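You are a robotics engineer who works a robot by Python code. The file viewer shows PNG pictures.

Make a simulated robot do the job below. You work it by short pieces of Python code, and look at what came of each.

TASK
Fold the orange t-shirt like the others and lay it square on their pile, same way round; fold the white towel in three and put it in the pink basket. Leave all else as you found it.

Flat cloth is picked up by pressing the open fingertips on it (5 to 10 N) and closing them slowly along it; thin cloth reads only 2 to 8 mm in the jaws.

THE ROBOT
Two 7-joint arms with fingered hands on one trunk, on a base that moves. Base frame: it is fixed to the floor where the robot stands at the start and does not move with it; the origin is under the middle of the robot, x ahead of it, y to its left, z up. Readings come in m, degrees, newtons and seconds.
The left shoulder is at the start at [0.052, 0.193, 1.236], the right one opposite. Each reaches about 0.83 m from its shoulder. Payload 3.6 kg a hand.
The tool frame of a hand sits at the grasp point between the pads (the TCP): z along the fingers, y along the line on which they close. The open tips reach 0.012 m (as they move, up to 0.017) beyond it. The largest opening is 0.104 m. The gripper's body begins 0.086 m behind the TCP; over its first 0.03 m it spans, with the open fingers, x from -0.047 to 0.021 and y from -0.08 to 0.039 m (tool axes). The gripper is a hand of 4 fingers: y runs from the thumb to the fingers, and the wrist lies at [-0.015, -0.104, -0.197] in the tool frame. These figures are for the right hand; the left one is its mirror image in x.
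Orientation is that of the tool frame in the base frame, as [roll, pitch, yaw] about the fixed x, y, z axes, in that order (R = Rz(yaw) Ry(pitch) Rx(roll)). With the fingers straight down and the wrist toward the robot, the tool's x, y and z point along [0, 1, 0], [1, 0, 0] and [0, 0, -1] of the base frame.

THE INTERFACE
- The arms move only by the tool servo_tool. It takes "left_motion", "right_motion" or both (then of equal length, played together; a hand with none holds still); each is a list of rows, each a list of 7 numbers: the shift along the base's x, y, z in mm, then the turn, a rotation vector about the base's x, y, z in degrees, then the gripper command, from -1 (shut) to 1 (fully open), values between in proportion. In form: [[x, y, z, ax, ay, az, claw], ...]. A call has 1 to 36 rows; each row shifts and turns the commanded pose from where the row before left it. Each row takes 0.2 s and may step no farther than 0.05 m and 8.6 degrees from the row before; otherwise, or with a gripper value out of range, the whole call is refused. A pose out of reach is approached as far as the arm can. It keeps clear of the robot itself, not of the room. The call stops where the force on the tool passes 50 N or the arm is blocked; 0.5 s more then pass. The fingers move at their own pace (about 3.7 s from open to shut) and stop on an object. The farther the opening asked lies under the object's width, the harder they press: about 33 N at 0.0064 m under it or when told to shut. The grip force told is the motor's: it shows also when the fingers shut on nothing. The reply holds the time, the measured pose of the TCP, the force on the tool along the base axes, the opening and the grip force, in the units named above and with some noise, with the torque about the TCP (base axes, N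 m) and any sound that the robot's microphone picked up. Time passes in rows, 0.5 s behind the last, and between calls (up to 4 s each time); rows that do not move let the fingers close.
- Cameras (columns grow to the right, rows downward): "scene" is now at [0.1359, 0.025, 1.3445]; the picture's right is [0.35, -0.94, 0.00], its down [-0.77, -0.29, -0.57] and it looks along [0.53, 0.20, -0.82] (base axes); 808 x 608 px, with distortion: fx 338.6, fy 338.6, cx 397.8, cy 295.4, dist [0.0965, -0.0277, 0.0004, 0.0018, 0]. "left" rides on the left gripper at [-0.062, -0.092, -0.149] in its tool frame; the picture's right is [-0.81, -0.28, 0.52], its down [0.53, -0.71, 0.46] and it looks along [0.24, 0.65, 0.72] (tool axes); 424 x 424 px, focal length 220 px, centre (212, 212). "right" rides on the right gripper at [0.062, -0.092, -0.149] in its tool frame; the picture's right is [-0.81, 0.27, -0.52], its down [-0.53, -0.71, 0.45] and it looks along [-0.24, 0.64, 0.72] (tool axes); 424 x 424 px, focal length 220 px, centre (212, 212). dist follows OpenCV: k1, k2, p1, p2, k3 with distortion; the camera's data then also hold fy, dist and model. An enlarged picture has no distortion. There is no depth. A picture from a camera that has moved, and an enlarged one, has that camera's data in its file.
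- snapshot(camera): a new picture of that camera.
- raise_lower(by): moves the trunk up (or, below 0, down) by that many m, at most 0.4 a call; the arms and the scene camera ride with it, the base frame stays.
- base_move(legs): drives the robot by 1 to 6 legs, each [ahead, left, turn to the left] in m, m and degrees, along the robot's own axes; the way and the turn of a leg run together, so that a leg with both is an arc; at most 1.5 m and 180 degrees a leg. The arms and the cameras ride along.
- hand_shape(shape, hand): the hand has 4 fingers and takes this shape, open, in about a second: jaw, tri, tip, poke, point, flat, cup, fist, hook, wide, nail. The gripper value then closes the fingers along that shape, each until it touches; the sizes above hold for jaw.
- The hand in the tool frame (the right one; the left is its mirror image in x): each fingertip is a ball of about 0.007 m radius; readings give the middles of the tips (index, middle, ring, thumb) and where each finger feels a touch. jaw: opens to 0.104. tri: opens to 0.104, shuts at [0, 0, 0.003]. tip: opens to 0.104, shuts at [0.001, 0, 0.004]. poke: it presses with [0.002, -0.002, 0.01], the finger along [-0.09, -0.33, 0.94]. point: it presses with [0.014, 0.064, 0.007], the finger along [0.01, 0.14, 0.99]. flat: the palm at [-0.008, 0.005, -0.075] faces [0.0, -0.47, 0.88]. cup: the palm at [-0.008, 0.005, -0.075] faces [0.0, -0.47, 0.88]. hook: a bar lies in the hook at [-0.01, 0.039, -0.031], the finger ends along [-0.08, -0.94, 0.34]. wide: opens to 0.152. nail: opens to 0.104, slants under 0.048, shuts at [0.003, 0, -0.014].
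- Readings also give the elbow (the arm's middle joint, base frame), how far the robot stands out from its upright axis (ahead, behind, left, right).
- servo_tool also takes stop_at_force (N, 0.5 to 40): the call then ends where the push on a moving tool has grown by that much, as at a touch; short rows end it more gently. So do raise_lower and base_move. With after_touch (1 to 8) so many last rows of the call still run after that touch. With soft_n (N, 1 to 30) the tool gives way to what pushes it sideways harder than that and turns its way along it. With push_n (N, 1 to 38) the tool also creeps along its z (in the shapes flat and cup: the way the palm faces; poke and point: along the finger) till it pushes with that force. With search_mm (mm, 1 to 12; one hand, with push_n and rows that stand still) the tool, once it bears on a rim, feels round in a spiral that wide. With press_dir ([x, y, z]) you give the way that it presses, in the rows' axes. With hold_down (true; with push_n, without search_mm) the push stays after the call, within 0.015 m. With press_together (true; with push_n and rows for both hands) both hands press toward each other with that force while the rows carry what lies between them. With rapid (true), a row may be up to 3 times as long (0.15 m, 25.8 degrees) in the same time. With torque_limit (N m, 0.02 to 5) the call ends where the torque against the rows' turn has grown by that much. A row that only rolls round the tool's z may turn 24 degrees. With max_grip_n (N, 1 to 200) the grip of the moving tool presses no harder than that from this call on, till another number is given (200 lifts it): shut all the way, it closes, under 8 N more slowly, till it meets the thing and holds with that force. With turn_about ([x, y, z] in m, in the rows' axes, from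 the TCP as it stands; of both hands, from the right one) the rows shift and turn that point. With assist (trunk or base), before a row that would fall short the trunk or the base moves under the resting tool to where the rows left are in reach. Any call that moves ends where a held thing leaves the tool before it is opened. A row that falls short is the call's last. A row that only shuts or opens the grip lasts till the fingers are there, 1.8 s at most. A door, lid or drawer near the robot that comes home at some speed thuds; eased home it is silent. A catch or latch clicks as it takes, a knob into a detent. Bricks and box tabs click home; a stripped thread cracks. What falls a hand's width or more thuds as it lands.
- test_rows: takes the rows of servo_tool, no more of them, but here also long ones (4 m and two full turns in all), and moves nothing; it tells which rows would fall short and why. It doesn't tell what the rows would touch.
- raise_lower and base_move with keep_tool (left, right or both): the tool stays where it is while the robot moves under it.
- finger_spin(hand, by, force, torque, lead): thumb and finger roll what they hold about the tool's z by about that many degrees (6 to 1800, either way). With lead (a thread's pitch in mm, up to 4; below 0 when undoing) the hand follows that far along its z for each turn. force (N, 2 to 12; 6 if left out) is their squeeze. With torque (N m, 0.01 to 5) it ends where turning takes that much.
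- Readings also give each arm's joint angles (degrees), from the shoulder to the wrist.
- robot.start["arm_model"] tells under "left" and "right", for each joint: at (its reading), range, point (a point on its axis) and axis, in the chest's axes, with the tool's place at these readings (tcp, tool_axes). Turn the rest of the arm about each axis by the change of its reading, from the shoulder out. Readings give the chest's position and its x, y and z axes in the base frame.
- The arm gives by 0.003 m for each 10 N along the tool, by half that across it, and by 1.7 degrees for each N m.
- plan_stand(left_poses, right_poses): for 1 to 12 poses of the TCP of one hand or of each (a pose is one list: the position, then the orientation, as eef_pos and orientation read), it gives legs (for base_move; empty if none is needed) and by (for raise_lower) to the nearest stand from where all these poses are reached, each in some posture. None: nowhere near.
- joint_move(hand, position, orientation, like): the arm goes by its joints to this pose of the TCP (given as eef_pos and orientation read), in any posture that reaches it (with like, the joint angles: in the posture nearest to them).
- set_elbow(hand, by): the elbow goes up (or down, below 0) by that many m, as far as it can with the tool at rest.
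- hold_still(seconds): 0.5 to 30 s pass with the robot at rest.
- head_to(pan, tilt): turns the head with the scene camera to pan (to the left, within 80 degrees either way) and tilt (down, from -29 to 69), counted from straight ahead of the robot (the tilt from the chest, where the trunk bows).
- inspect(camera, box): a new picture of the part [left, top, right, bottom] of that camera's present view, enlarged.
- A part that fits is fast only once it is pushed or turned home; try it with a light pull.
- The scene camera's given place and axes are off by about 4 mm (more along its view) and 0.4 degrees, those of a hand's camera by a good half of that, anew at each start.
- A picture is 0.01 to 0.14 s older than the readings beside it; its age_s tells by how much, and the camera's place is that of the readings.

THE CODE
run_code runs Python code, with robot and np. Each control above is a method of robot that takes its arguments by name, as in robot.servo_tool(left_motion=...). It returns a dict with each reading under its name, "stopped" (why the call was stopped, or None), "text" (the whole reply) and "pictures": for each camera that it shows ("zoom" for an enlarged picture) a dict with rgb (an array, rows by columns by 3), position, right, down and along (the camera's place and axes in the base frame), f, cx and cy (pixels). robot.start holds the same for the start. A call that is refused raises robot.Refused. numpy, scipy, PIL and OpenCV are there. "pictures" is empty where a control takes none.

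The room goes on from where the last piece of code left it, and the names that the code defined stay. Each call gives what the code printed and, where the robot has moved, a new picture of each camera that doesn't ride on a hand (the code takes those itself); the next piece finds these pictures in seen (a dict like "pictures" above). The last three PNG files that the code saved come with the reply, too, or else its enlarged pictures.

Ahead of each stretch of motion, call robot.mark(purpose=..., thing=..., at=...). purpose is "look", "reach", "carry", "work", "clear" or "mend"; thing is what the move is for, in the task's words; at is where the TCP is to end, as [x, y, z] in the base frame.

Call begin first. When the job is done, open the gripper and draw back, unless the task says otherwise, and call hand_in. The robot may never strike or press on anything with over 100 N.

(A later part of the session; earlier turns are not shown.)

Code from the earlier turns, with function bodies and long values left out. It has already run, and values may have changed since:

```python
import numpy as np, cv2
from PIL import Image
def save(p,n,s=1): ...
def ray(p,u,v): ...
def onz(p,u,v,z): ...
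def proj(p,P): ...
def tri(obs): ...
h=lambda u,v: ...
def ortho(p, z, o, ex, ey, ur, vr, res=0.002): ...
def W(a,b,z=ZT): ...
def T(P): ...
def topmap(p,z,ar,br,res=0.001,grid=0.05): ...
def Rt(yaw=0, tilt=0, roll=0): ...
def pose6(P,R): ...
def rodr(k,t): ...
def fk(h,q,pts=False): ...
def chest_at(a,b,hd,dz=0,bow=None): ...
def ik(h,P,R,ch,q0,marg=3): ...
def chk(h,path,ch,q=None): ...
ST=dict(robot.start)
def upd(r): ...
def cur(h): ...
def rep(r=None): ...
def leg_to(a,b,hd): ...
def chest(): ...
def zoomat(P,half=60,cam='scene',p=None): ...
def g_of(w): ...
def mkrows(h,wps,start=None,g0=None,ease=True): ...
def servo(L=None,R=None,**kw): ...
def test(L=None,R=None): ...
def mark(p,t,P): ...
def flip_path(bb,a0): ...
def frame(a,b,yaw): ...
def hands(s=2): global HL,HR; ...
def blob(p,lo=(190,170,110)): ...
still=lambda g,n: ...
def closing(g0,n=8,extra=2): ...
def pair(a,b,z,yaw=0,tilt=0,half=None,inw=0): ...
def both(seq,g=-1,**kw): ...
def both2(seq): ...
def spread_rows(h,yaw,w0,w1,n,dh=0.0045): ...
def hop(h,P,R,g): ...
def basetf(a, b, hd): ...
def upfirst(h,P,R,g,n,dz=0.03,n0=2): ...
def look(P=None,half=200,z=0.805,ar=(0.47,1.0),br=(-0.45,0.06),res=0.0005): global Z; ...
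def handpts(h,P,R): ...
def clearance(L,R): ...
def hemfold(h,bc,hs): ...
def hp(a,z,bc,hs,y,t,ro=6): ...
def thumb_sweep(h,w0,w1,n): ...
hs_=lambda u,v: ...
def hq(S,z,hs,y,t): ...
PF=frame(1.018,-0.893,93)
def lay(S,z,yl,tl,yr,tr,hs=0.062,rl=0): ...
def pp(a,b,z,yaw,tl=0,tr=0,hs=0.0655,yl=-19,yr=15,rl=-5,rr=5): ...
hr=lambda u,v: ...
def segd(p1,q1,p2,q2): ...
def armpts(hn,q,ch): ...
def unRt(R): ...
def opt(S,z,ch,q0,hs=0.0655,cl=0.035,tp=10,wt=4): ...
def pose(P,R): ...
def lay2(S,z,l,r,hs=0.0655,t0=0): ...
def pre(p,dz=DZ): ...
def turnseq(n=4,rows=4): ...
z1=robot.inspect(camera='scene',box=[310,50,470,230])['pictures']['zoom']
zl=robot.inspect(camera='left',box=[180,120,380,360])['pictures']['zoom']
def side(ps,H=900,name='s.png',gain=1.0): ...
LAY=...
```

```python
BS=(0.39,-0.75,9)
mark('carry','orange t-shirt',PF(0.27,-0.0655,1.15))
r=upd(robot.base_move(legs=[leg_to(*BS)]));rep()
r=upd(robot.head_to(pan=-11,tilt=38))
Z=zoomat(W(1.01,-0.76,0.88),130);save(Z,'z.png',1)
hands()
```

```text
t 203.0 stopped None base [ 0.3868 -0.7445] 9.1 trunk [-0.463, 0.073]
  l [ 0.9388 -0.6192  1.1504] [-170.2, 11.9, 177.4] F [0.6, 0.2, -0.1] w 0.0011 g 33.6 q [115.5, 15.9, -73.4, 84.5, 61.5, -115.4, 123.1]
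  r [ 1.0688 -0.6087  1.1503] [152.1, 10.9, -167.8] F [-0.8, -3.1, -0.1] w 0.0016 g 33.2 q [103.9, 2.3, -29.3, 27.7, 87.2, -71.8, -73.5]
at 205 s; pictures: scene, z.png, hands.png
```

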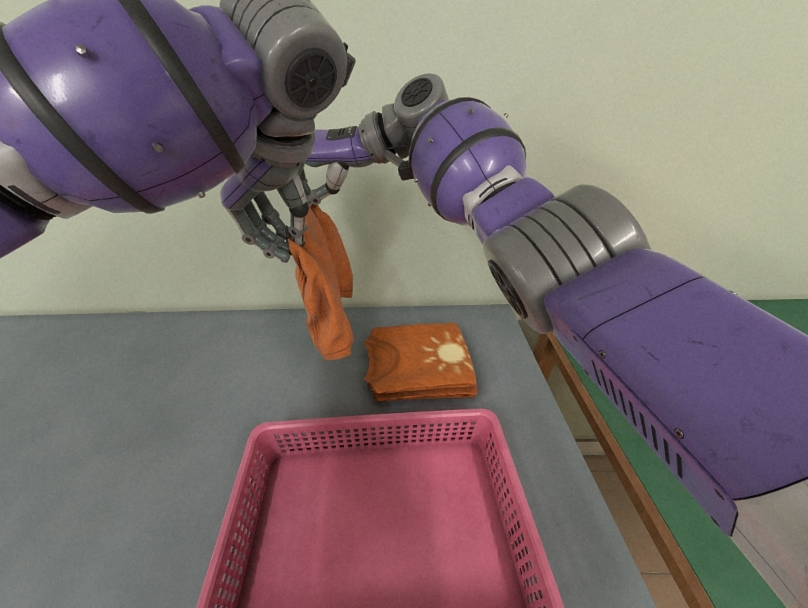

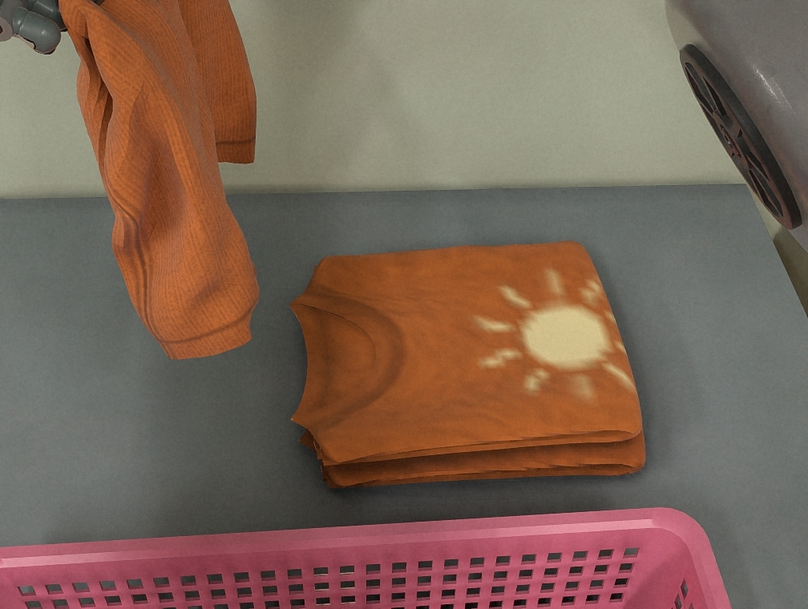

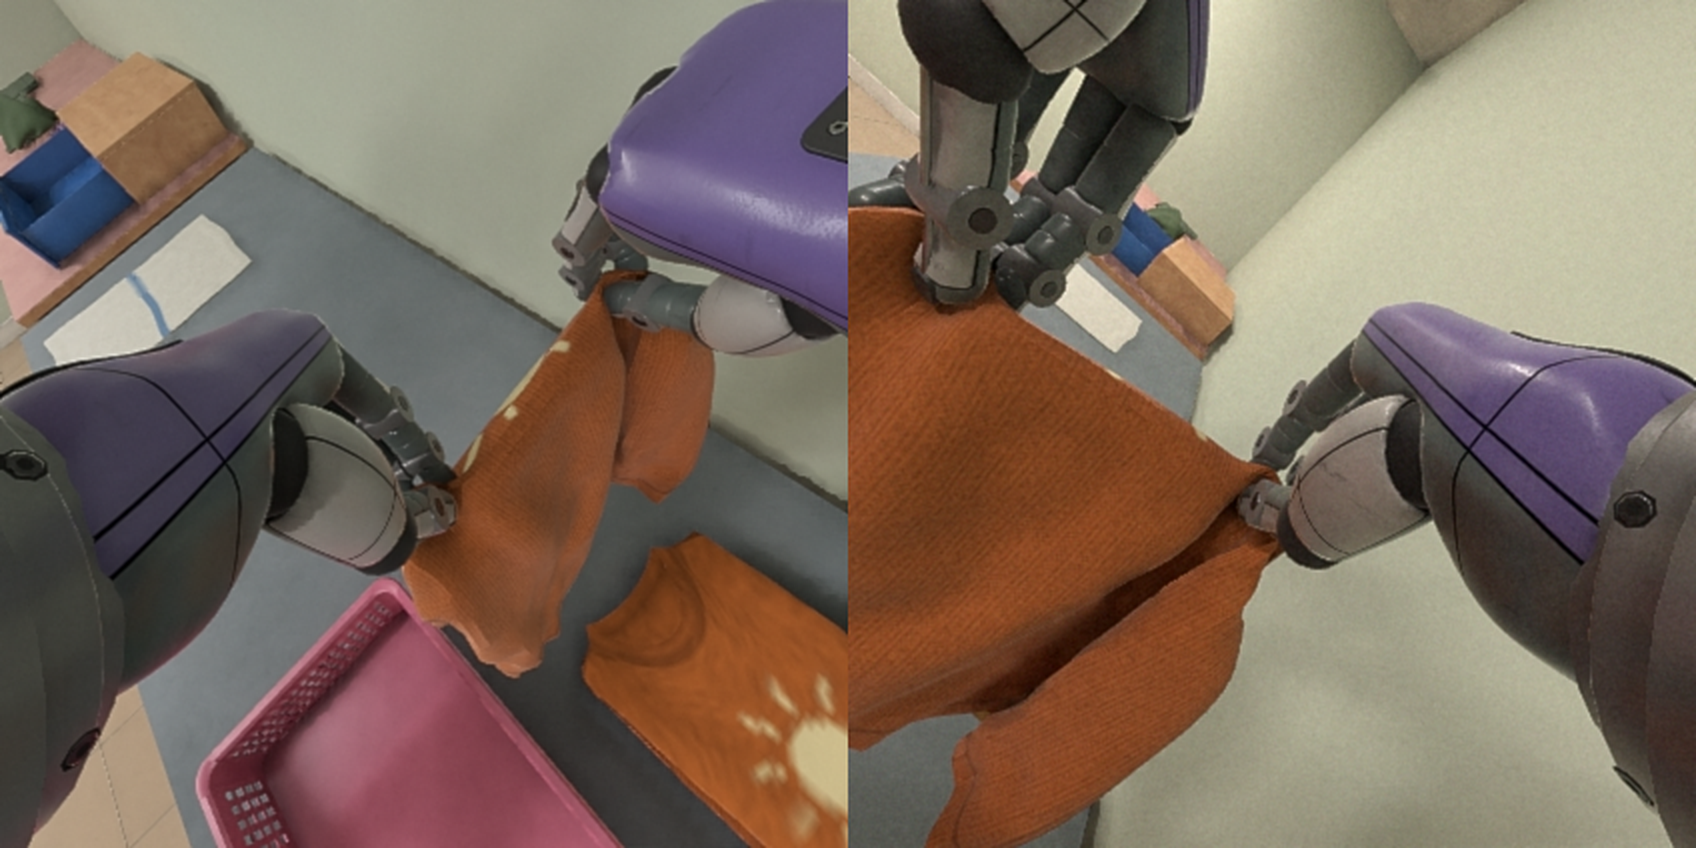

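```python
Zp4=Z
for nm,obs in [('collar far',[(Z,290,305),(HL,*h(650,549))]),('collar near',[(Z,291,419),(HL,*h(586,626))]),('sh far',[(Z,327,257),(HL,*h(697,532))]),('sh near',[(Z,332,461),(HL,*h(583,677))]),('hem far',[(Z,253,163),(HL,*h(660,501))]),('hem near',[(Z,250,343),(HL,*h(520,678))]),('hem near2',[(Z,175,359),(HL,*h(480,660))])]:
    X,e=tri(obs);print(nm,T(X).round(3),e)
for u,v in[(290,305),(291,419),(327,257),(580,241),(641,433),(332,461),(565,335)]:
    print((u,v),T(onz(Z,u,v,0.838)).round(3))
Image.fromarray(topmap(Z,0.838,(0.86,1.16),(-0.95,-0.6),0.0004)).save('map.png')
```

```text
collar far [ 1.067 -0.682  0.828] [0.0004, 0.0004]
collar near [ 0.967 -0.688  0.83 ] [0.0007, 0.0007]
sh far [ 1.11  -0.704  0.832] [0.0027, 0.0027]
sh near [ 0.932 -0.714  0.834] [0.0007, 0.0007]
hem far [ 1.071 -0.666  0.951] [0.0004, 0.0004]
hem near [ 0.903 -0.68   0.97 ] [0.0018, 0.0018]
hem near2 [ 0.89  -0.651  0.976] [0.0063, 0.0063]
(290, 305) [ 1.057 -0.682  0.838]
(291, 419) [ 0.961 -0.688  0.838]
(327, 257) [ 1.104 -0.707  0.838]
(580, 241) [ 1.115 -0.891  0.838]
(641, 433) [ 0.944 -0.9    0.838]
(332, 461) [ 0.929 -0.714  0.838]
(565, 335) [ 1.024 -0.866  0.838]
at 205 s; pictures: map.png
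```

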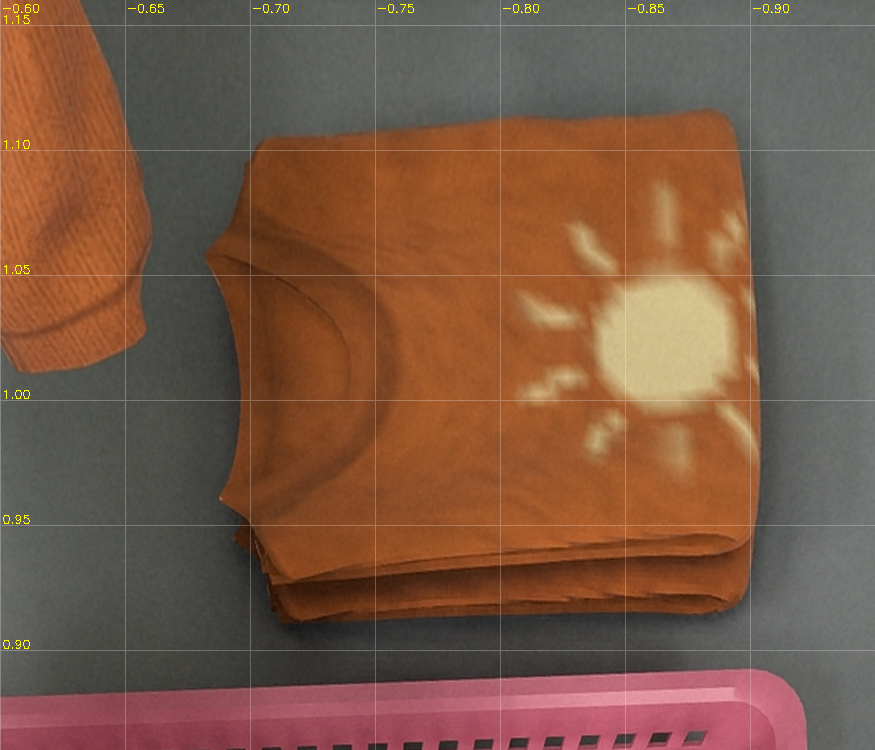

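```python
PF=frame(1.03,-0.90,93.2)
mark('carry','orange t-shirt',cur('right')[0]-[0,0,0.10])
r=upd(robot.raise_lower(by=-0.10));rep();print(T(chest()[0]).round(3),chest()[1].round(3),ST['stands out'])
LAY=[(0.30,1.03,(70,-14,-12),(82,28,-13)),(0.22,1.01,(72,-14,-12),(85,27,-13)),(0.15,0.99,(73,-15,-12),(86,26,-13)),(0.10,0.96,(74,-18,-13),(86,23,-14)),(0.05,0.912,(75,-22,-14),(86,20,-15)),(0.01,0.865,(76,-27,-15),(86,16,-17))]
L,R=both([(lay2(*w,t0=-0.006),4) for w in LAY]);test(L,R)
Z=zoomat(W(1.01,-0.72,0.9),130);save(Z,'z.png',1);hands()
```

```text
t 206.3 stopped None base [ 0.387  -0.7446] 9.1 trunk [-0.363, 0.173]
  l [ 0.9394 -0.6197  1.0508] [-170.2, 11.9, 177.4] F [0.6, 0.4, -0.2] w 0.0011 g 33.1 q [128.6, 18.5, -77.3, 90.7, 68.2, -114.9, 128.9]
  r [ 1.0692 -0.6093  1.051 ] [152.2, 10.9, -167.9] F [-0.3, -3.4, -0.8] w 0.0016 g 33.2 q [103.3, 0.6, -12.8, 47.8, 68.5, -79.9, -63.4]
[ 0.446 -0.74   1.14 ] [[ 0.778 -0.424  0.465]
 [ 0.364  0.906  0.217]
 [-0.513  0.     0.858]] [0.73, 0.27, 0.33, 0.26]
every row is in reach
left fingertips at the last pose, as now bent (base frame): [[1.188, -0.584, 0.857], [1.17, -0.588, 0.855], [1.151, -0.592, 0.856], [1.18, -0.594, 0.866]]
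right fingertips at the last pose, as now bent (base frame): [[1.292, -0.538, 0.861], [1.311, -0.543, 0.866], [1.326, -0.542, 0.873], [1.298, -0.551, 0.863]]
at 207 s; pictures: scene, z.png, hands.png
```

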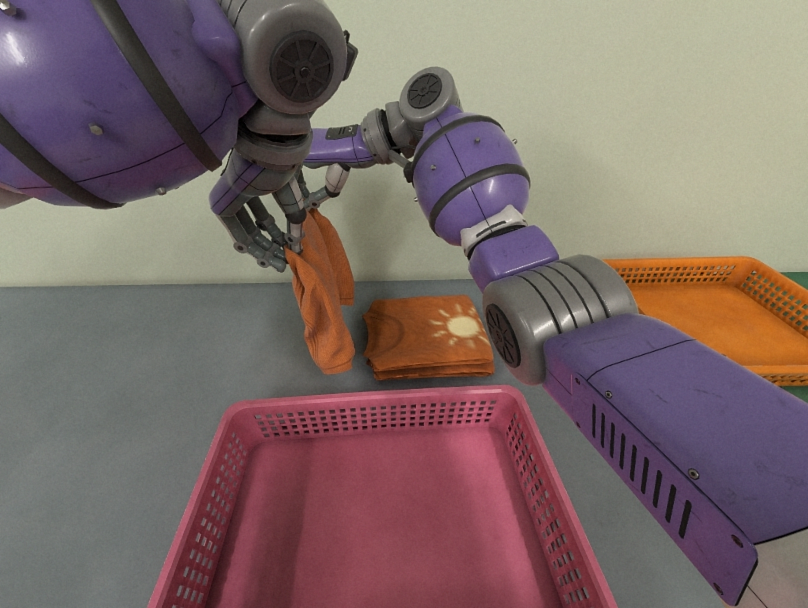

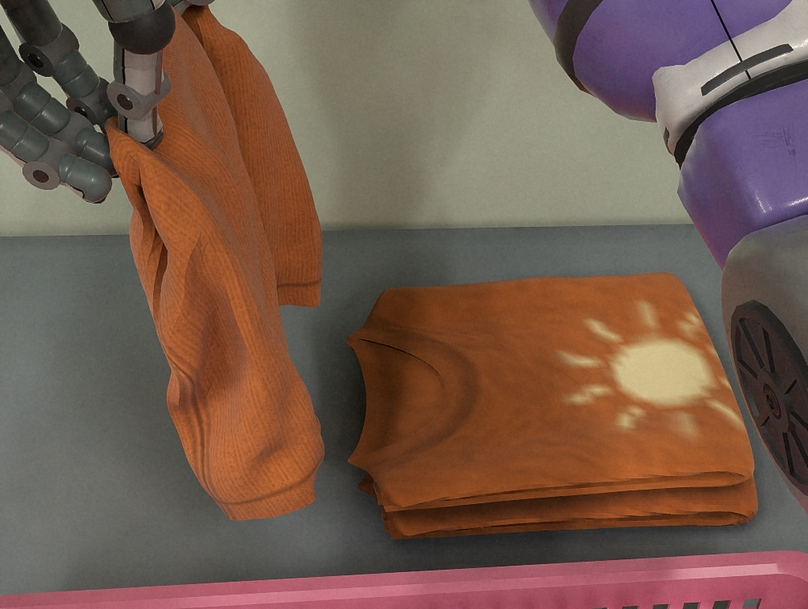

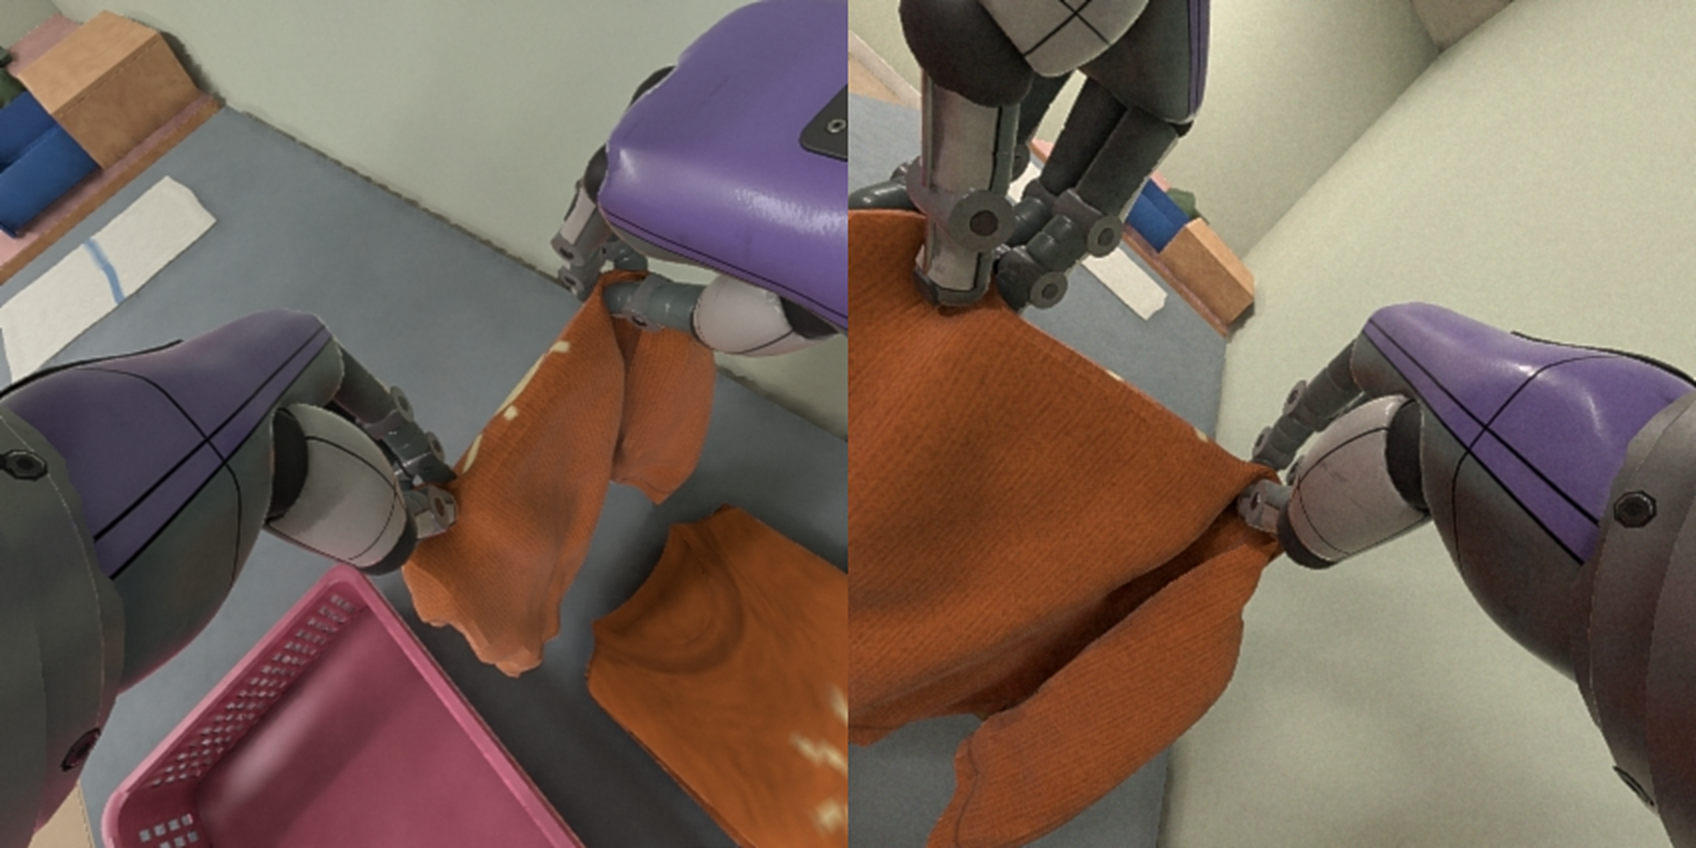

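```python
q=np.array(ST['left_joint angles']+ST['right_joint angles']);print(T(np.array(ST['left_elbow'])).round(3),T(np.array(ST['right_elbow'])).round(3))
fd1=PF(0,1,0)-PF(0,0,0)
for S,z in[(0.30,1.03),(0.22,1.01),(0.10,0.96),(0.01,0.865)]:
    q,Rl,Rr,tw,d,el,er=opt(S,z,chest(),q)
    print('  ',S,'L',unRt(Rl),'R',unRt(Rr),'tw',tw,'cl',d,'err',el,er,q.round(0))
LAY=[(0.30,1.03,(71,-12,-10),(85,26,-9)),(0.22,1.01,(73,-12,-9),(89,25,-8)),(0.15,0.99,(74,-12,-9),(91,24,-8)),(0.10,0.96,(75,-14,-9),(92,22,-8)),(0.05,0.912,(76,-17,-10),(92,19,-9)),(0.01,0.863,(76,-21,-11),(92,15,-11))]
L,R=both([(lay2(*w,t0=-0.006),4) for w in LAY]);test(L,R);print(clearance(L,R))
chk('left',[lay2(*w,t0=-0.006)[0] for w in LAY],chest(),ST['left_joint angles'])
chk('right',[lay2(*w,t0=-0.006)[1] for w in LAY],chest(),ST['right_joint angles']);
```

```text
[ 0.718 -0.428  1.177] [ 0.796 -0.875  1.062]
   0.3 L [76.  1. -6.] R [91. 27. -9.] tw [ 3. 21.] cl 0.035 err 0 0 [ 140.   12. -100.   83.   78. -110.  133.  115.   -0.  -29.   20.   89.  -75.  -79.]
   0.22 L [77. -4. -8.] R [93. 26. -8.] tw [ 2. 18.] cl 0.035 err 0 0 [ 135.    2.  -95.   75.   77. -110.  138.  116.   10.  -52.   20.  114.  -80.  -85.]
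   0.1 L [ 74. -12. -10.] R [92. 22. -9.] tw [ 4. 20.] cl 0.035 err 0 0 [ 128.  -14.  -93.   60.   75. -101.  138.  112.   24.  -60.   27.  121.  -82.  -91.]
   0.01 L [ 64. -20. -21.] R [ 90.  13. -13.] tw [17. 25.] cl 0.035 err 0 0 [ 111.  -18.  -90.   59.   54.  -85.  136.  111.   34.  -89.   30.  141.  -71. -104.]
left hand would fall short: row 20, 21, 22, 23, 24 (row 20: the arm would meet the robot's body; short by 0.017 m and 1.0 degrees; no clear posture reaches the last pose from here; it does with the base 0.0 m ahead and -0.1 to the left and the trunk moved by -0.3; with assist the robot looks for a place from which the rows are in reach)
right hand would fall short: row 16, 19, 22 (row 16: the arm is stretched; short by 0.008 m and 0.0 degrees; the last pose is in reach with the trunk moved by -0.05 m; with assist the robot looks for a place from which the rows are in reach)
left fingertips at the last pose, as now bent (base frame): [[1.187, -0.583, 0.855], [1.17, -0.588, 0.855], [1.15, -0.592, 0.856], [1.18, -0.594, 0.864]]
right fingertips at the last pose, as now bent (base frame): [[1.291, -0.539, 0.86], [1.31, -0.542, 0.863], [1.326, -0.54, 0.868], [1.298, -0.552, 0.862]]
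[0.07  0.07  0.069 0.068 0.068 0.069 0.07  0.071 0.072 0.072 0.072 0.073 0.073 0.073 0.072 0.072 0.072 0.071 0.07  0.069 0.068 0.067 0.066 0.065]
l [ 0.954 -0.604  1.03 ] err 0 0.0 [ 127.   20.  -79.   87.   68. -111.  124.] elb [ 0.72 -0.42  1.17] wr [ 0.88 -0.64  1.24]
l [ 0.958 -0.684  1.01 ] err 0 0.0 [ 126.    7.  -80.   78.   68. -112.  130.] elb [ 0.74 -0.49  1.16] wr [ 0.89 -0.73  1.22]
l [ 0.962 -0.754  0.99 ] err 0 0.0 [ 125.   -6.  -82.   66.   66. -110.  133.] elb [ 0.74 -0.56  1.16] wr [ 0.9 -0.8  1.2]
l [ 0.965 -0.803  0.96 ] err 0 0.0 [ 123.  -15.  -83.   55.   65. -106.  133.] elb [ 0.74 -0.61  1.14] wr [ 0.9  -0.84  1.17]
l [ 0.968 -0.853  0.912] err 8 1.1 [120. -20. -90.  50.  68. -97. 137.] elb [ 0.73 -0.63  1.13] wr [ 0.9  -0.87  1.13]
l [ 0.97  -0.893  0.863] err 23 3.2 [113. -20. -90.  51.  64. -89. 140.] elb [ 0.73 -0.63  1.09] wr [ 0.89 -0.88  1.08]
r [ 1.085 -0.596  1.03 ] err 0 0.0 [108.  -2. -14.  34.  68. -76. -68.] elb [ 0.8  -0.86  1.09] wr [ 1.06 -0.78  1.16]
r [ 1.089 -0.676  1.01 ] err 0 0.0 [108.   5. -11.  32.  71. -85. -76.] elb [ 0.8  -0.9   1.09] wr [ 1.08 -0.85  1.15]
r [ 1.093 -0.746  0.99 ] err 0 0.0 [109.  11. -10.  25.  73. -90. -85.] elb [ 0.8  -0.93  1.09] wr [ 1.09 -0.92  1.13]
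r [ 1.096 -0.796  0.96 ] err 1 0.2 [113.  14. -11.  11.  72. -91. -96.] elb [ 0.81 -0.95  1.12] wr [ 1.09 -0.97  1.1 ]
r [ 1.099 -0.846  0.912] err 5 0.7 [ 109.   18.  -11.   11.   71.  -91. -103.] elb [ 0.8  -0.97  1.1 ] wr [ 1.09 -1.01  1.07]
r [ 1.101 -0.886  0.863] err 8 1.1 [ 105.   21.  -12.   11.   70.  -88. -109.] elb [ 0.8  -0.98  1.08] wr [ 1.08 -1.04  1.03]
at 207 s; pictures: scene
```

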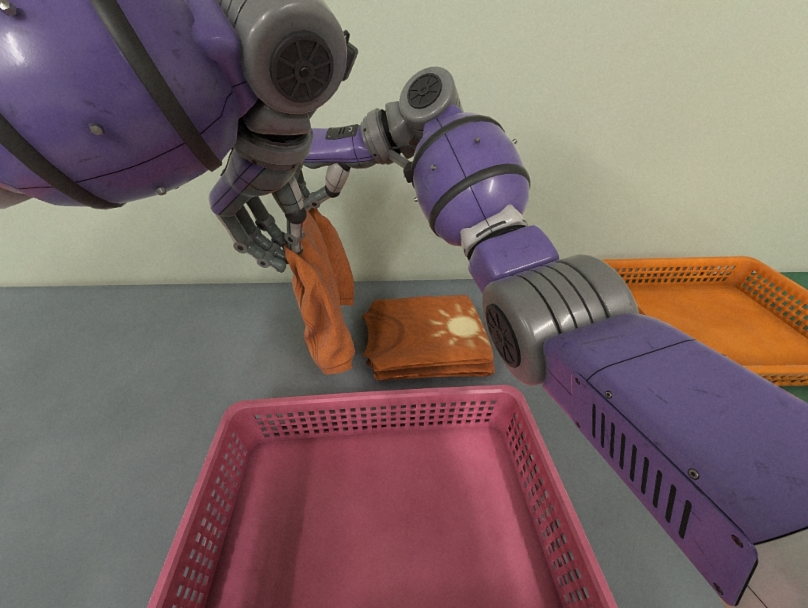

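```python
LAY=[(0.295,1.025,(71,-13,-11),(84,27,-11)),(0.22,1.008,(73,-14,-11),(87,26,-11)),(0.15,0.988,(73,-16,-12),(87,25,-12)),(0.10,0.958,(74,-20,-13),(87,23,-13)),(0.05,0.912,(74,-25,-14),(86,20,-15)),(0.01,0.863,(74,-29,-15),(86,16,-17))]
L,R=both([(lay2(*w,t0=-0.006),4) for w in LAY]);test(L,R)
L,R=both([(lay2(*w,t0=-0.006),n) for w,n in zip(LAY[:4],(3,5,5,4))])
mark('carry','orange t-shirt',PF(0.01,-0.07,0.863))
r=servo(L,R);rep()
Z=zoomat(W(1.01,-0.76,0.87),130);save(Z,'z.png',1);hands()
```

```text
every row is in reach
left fingertips at the last pose, as now bent (base frame): [[1.188, -0.585, 0.854], [1.171, -0.589, 0.853], [1.151, -0.591, 0.854], [1.18, -0.595, 0.864]]
right fingertips at the last pose, as now bent (base frame): [[1.292, -0.538, 0.859], [1.311, -0.543, 0.864], [1.326, -0.542, 0.871], [1.298, -0.551, 0.861]]
t 211.0 stopped None base [ 0.387  -0.7446] 9.1 trunk [-0.363, 0.173]
  l [ 0.965  -0.8039  0.9576] [-160.0, 12.9, 179.9] F [0.9, 0.3, 0.0] w 0.0011 g 33.2 q [127.3, -7.9, -91.4, 65.4, 76.0, -94.8, 139.1]
  r [ 1.0958 -0.7963  0.9574] [156.6, 13.1, -166.9] F [-1.0, -2.6, -0.5] w 0.0016 g 32.8 q [96.2, 17.2, -7.8, 43.5, 74.2, -89.2, -83.1]
at 211 s; pictures: scene, z.png, hands.png
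```

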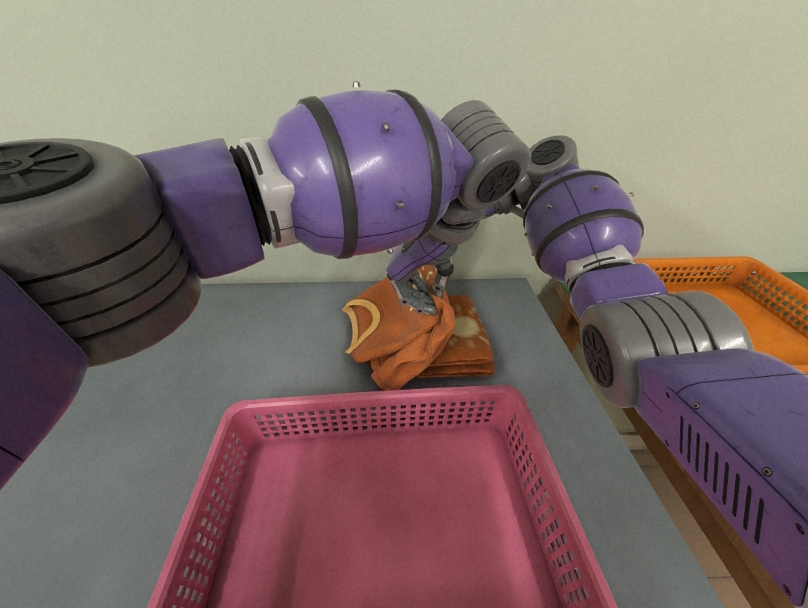

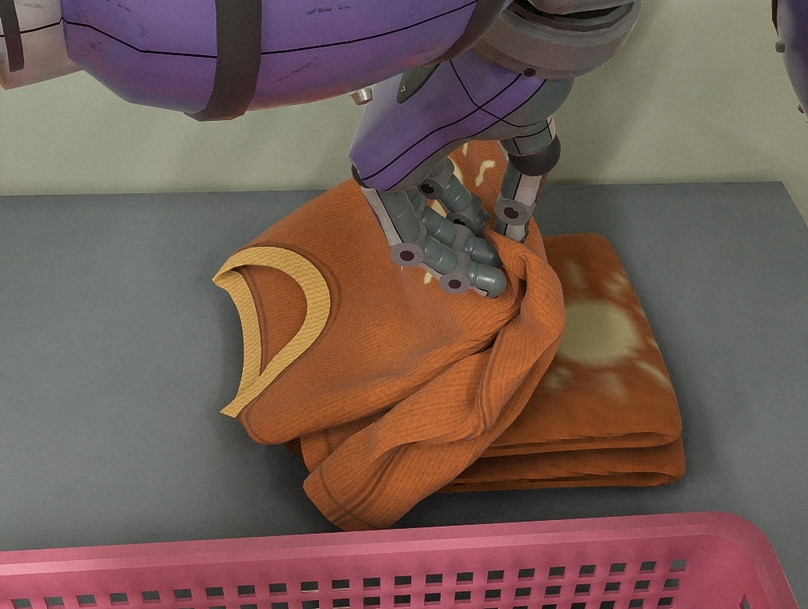

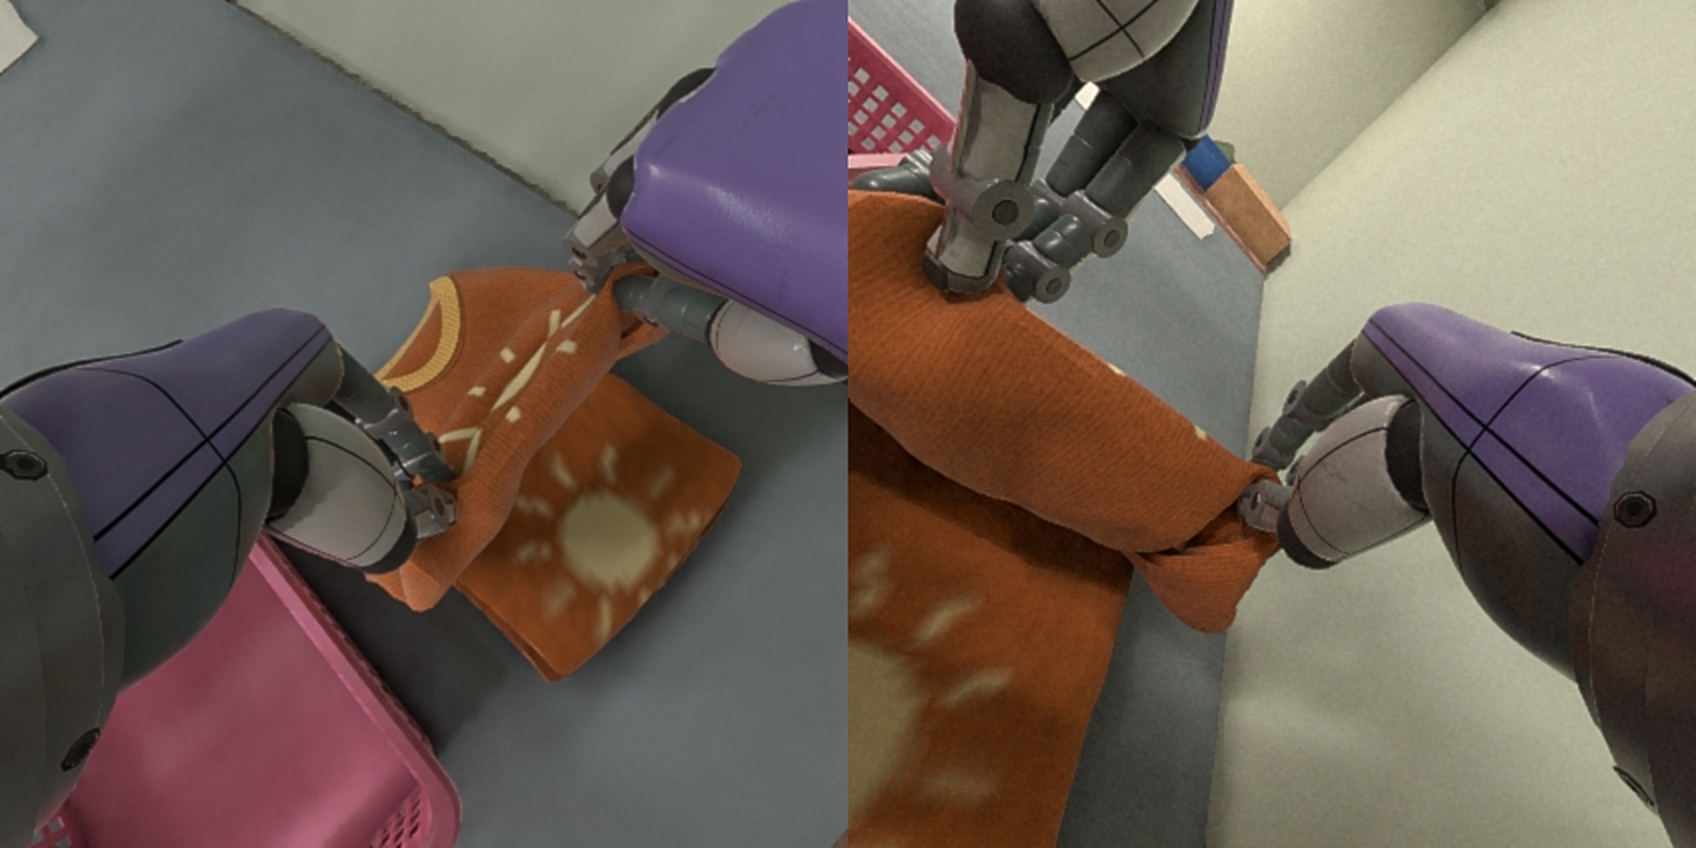

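```python
rep()
X,e=tri([(Z,213,283),(HL,*h(430,287))]);print('collar far',T(X).round(3),e)
X,e=tri([(Z,352,530),(HL,*h(418,610))]);print('hem near',T(X).round(3),e)
for nm,u,v in[('collar near',220,413),('shoulder near',262,444),('hem1',304,483),('hem2',352,530),('hem3',395,525)]:
    print(nm,[T(onz(Z,u,v,z)).round(3) for z in(0.83,0.85)])
X,e=tri([(HL,*h(620,358)),(HR,*hr(1215,632))]);print('far bulge',T(X).round(3),e)
z1=robot.inspect(camera='scene',box=[330,260,510,400])['pictures']['zoom'];side([z1],900,name='s5.png',gain=1.2)
zl=robot.inspect(camera='left',box=[160,110,390,350])['pictures']['zoom'];side([zl],900,name='s6.png',gain=1.5)
```

```text
t 211.0 stopped None base [ 0.387  -0.7446] 9.1 trunk [-0.363, 0.173]
  l [ 0.965  -0.8039  0.9576] [-160.0, 12.9, 179.9] F [0.9, 0.3, 0.0] w 0.0011 g 33.2 q [127.3, -7.9, -91.4, 65.4, 76.0, -94.8, 139.1]
  r [ 1.0958 -0.7963  0.9574] [156.6, 13.1, -166.9] F [-1.0, -2.6, -0.5] w 0.0016 g 32.8 q [96.2, 17.2, -7.8, 43.5, 74.2, -89.2, -83.1]
collar far [ 1.081 -0.643  0.831] [0.0008, 0.0008]
hem near [ 0.905 -0.773  0.81 ] [0.045, 0.045]
collar near [array([ 0.973, -0.658,  0.83 ]), array([ 0.955, -0.661,  0.85 ])]
shoulder near [array([ 0.951, -0.682,  0.83 ]), array([ 0.933, -0.684,  0.85 ])]
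hem1 [array([ 0.924, -0.704,  0.83 ]), array([ 0.908, -0.706,  0.85 ])]
hem2 [array([ 0.895, -0.728,  0.83 ]), array([ 0.88 , -0.729,  0.85 ])]
hem3 [array([ 0.898, -0.749,  0.83 ]), array([ 0.883, -0.749,  0.85 ])]
far bulge [ 1.111 -0.809  0.898] [0.0132, 0.0132]
at 211 s; pictures: s5.png, s6.png
```

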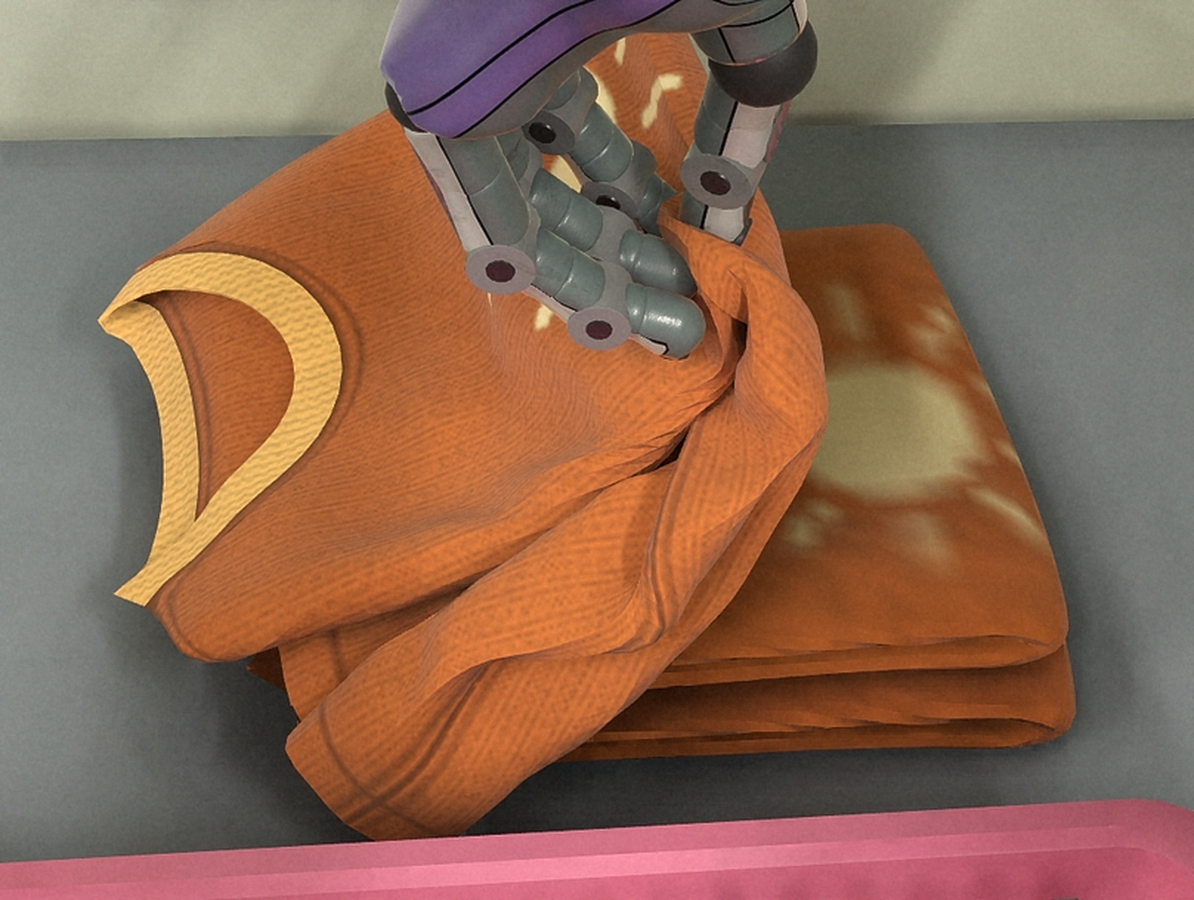

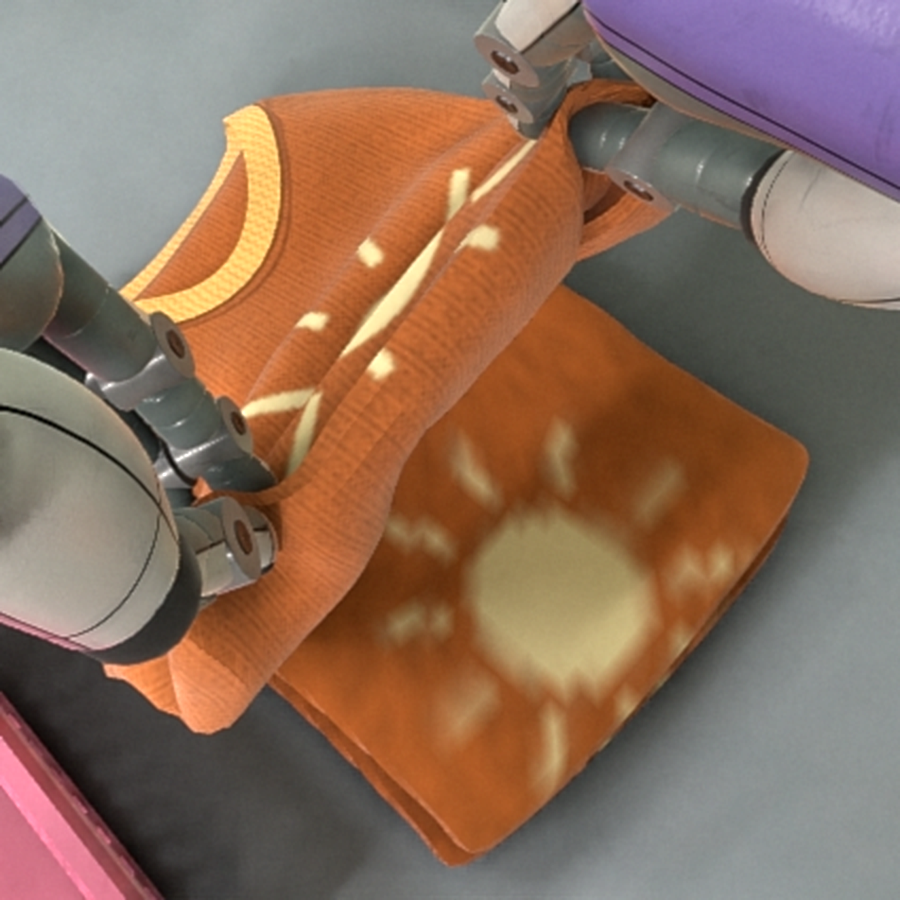

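```python
E=[(0.048,0.915,(74,-25,-14),(86,20,-15)),(0.006,0.864,(74,-29,-15),(86,16,-17))]
L,R=both([(lay2(*w,t0=-0.004),4) for w in E]);test(L,R)
mark('carry','orange t-shirt',PF(0.006,-0.07,0.864))
r=servo(L,R);rep()
Z=zoomat(W(1.01,-0.79,0.85),110);save(Z,'z.png',1.3);hands()
```

```text
every row is in reach
left fingertips at the last pose, as now bent (base frame): [[1.188, -0.589, 0.855], [1.17, -0.592, 0.854], [1.15, -0.595, 0.855], [1.18, -0.598, 0.865]]
right fingertips at the last pose, as now bent (base frame): [[1.292, -0.543, 0.861], [1.311, -0.547, 0.865], [1.326, -0.547, 0.872], [1.297, -0.556, 0.863]]
t 213.4 stopped None base [ 0.387  -0.7445] 9.1 trunk [-0.363, 0.173]
  l [ 0.969  -0.8944  0.8677] [-151.3, 15.0, -179.7] F [-0.9, 3.6, 9.2] w 0.0012 g 32.9 q [115.9, -21.2, -94.1, 47.2, 71.6, -80.6, 136.9]
  r [ 1.0988 -0.89    0.8657] [164.4, 17.2, -168.1] F [-2.2, -1.3, 1.7] w 0.0016 g 33.5 q [89.0, 24.2, -7.3, 40.7, 72.0, -85.9, -96.4]
at 214 s; pictures: scene, z.png, hands.png
```

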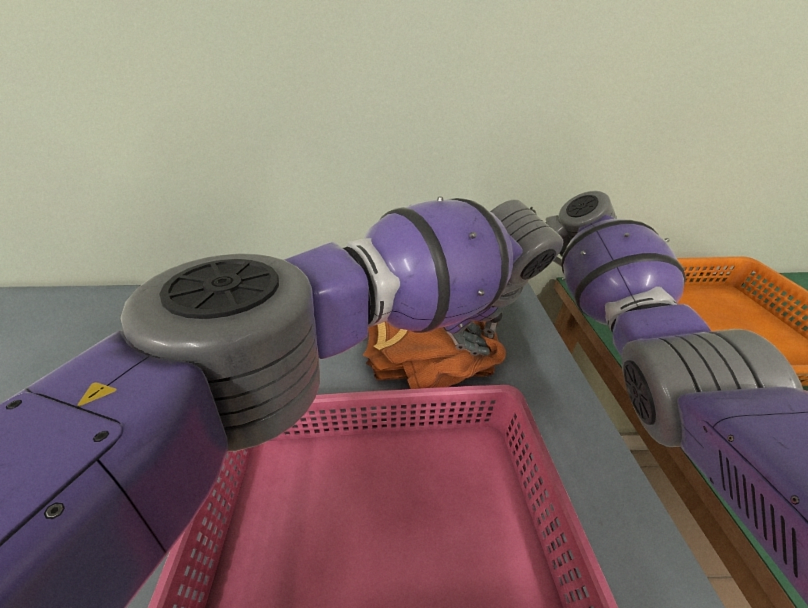

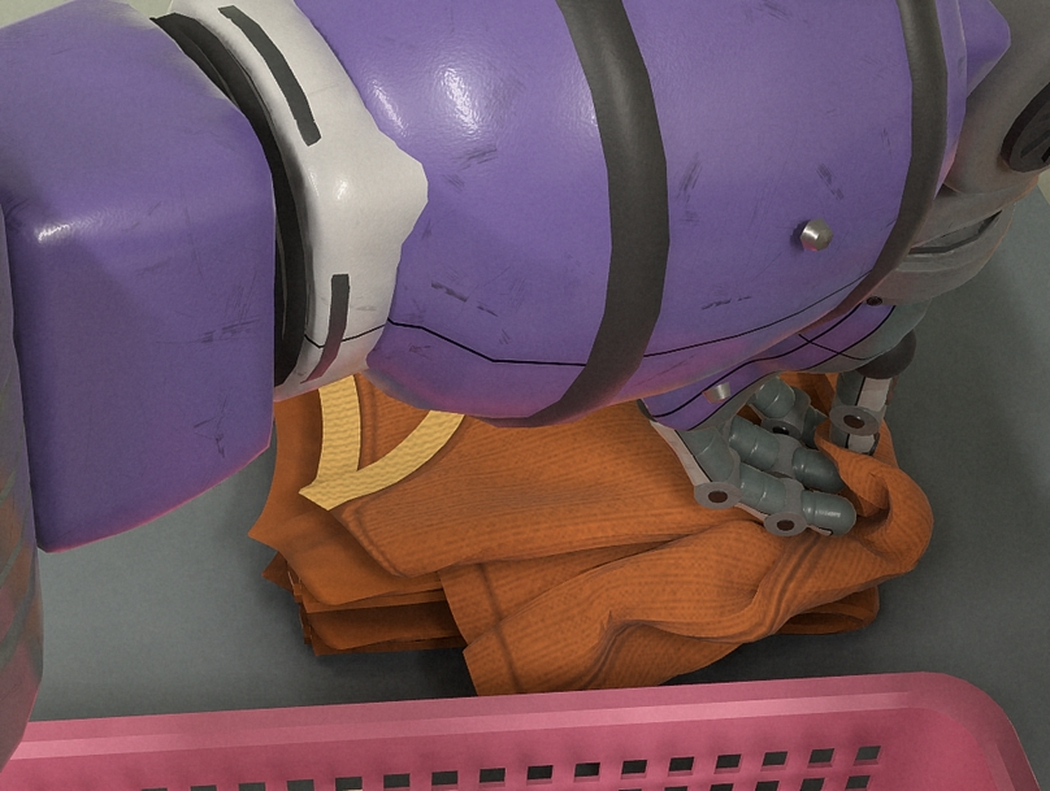

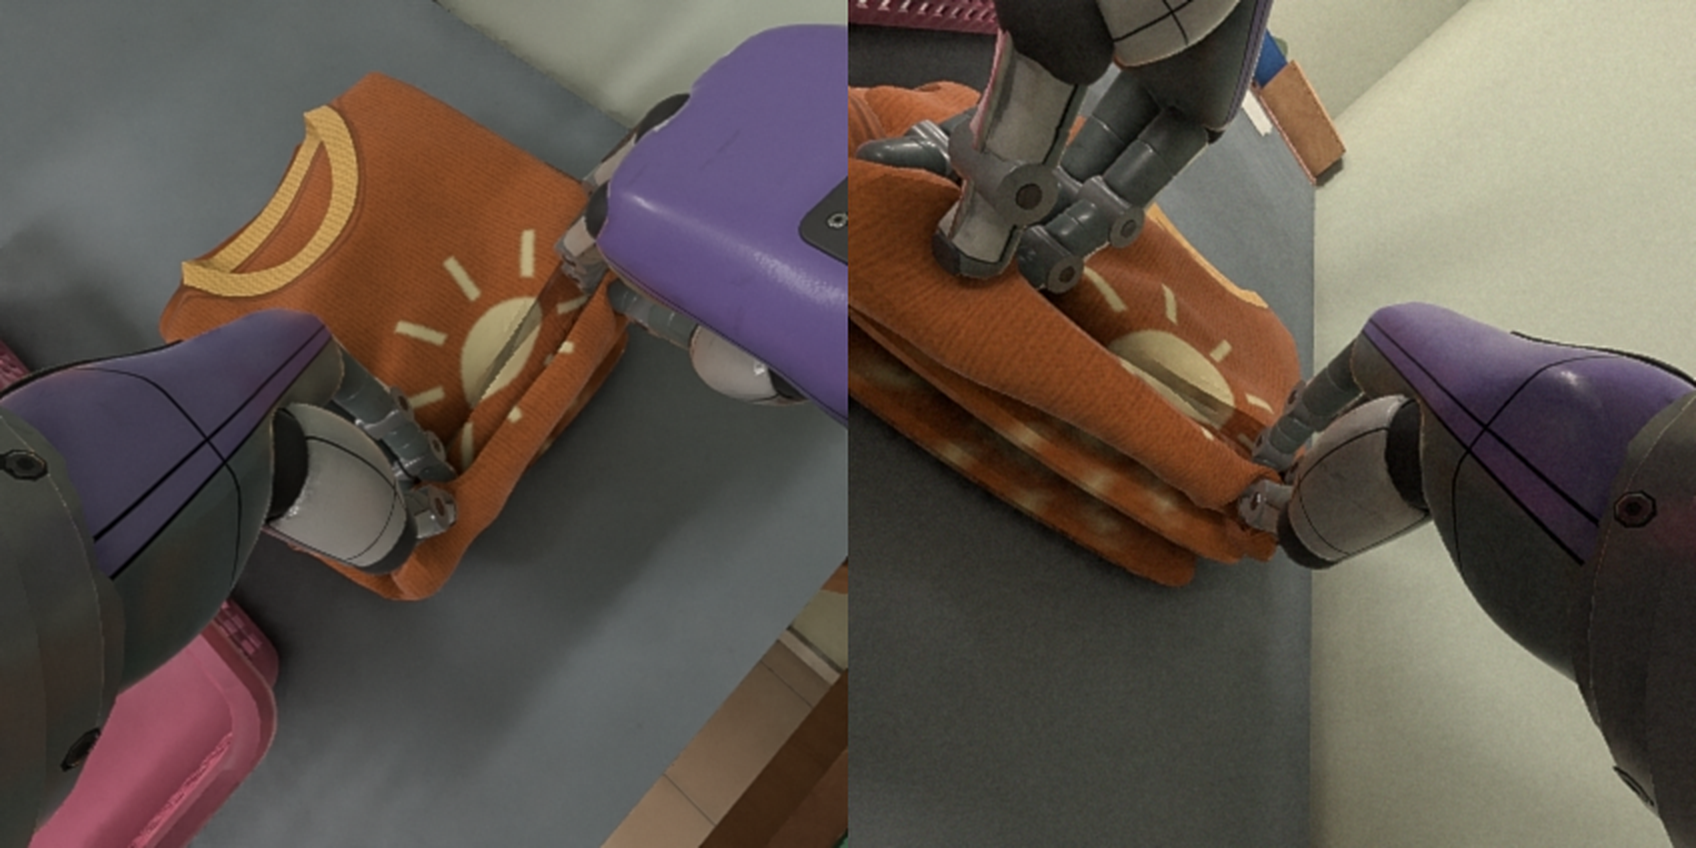

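```python
zz=lambda u,v:(u/1.3,v/1.3)
def PS(X):
    d=X-PF(0,0,0);return np.round([d@(PF(1,0,0)-PF(0,0,0)),d@(PF(0,1,0)-PF(0,0,0)),X[2]],3)
X,e=tri([(Z,*zz(300,493)),(HL,*h(182,262))]);print('collar near',T(X).round(3),PS(X),e)
X,e=tri([(HR,*hr(1268,307)),(HL,*h(305,113))]);print('collar far',T(X).round(3),PS(X),e)
for nm,p,uv in[('collar far',HL,h(305,113)),('far shoulder',HL,h(372,73)),('far side',HL,h(580,185)),('near sh',Z,zz(402,575)),('hem in',Z,zz(440,573)),('hem mid',Z,zz(464,655)),('hem out',Z,zz(478,695)),('ear',Z,zz(932,520)),('ear2',HL,h(415,598)),('fold mid',HL,h(500,505))]:
    print(nm,[PS(onz(p,*uv,z)) for z in(0.83,0.85)])
Image.fromarray(topmap(HL,0.85,(0.86,1.16),(-0.97,-0.62),0.0004)).save('map.png')
```

```text
collar near [ 0.967 -0.706  0.851] [0.197 0.052 0.851] [0.0011, 0.0011]
collar far [ 1.082 -0.685  0.85 ] [ 0.211 -0.064  0.85 ] [0.0048, 0.0048]
collar far [array([ 0.232, -0.069,  0.83 ]), array([ 0.211, -0.058,  0.85 ])]
far shoulder [array([ 0.217, -0.116,  0.83 ]), array([ 0.197, -0.101,  0.85 ])]
far side [array([ 0.066, -0.128,  0.83 ]), array([ 0.06 , -0.112,  0.85 ])]
near sh [array([0.164, 0.075, 0.83 ]), array([0.165, 0.092, 0.85 ])]
hem in [array([0.151, 0.075, 0.83 ]), array([0.153, 0.092, 0.85 ])]
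hem mid [array([0.146, 0.11 , 0.83 ]), array([0.148, 0.125, 0.85 ])]
hem out [array([0.144, 0.126, 0.83 ]), array([0.146, 0.14 , 0.85 ])]
ear [array([-0.024,  0.066,  0.83 ]), array([-0.014,  0.083,  0.85 ])]
ear2 [array([-0.012,  0.098,  0.83 ]), array([-0.011,  0.094,  0.85 ])]
fold mid [array([-0.014,  0.037,  0.83 ]), array([-0.013,  0.038,  0.85 ])]
at 214 s; pictures: map.png
```

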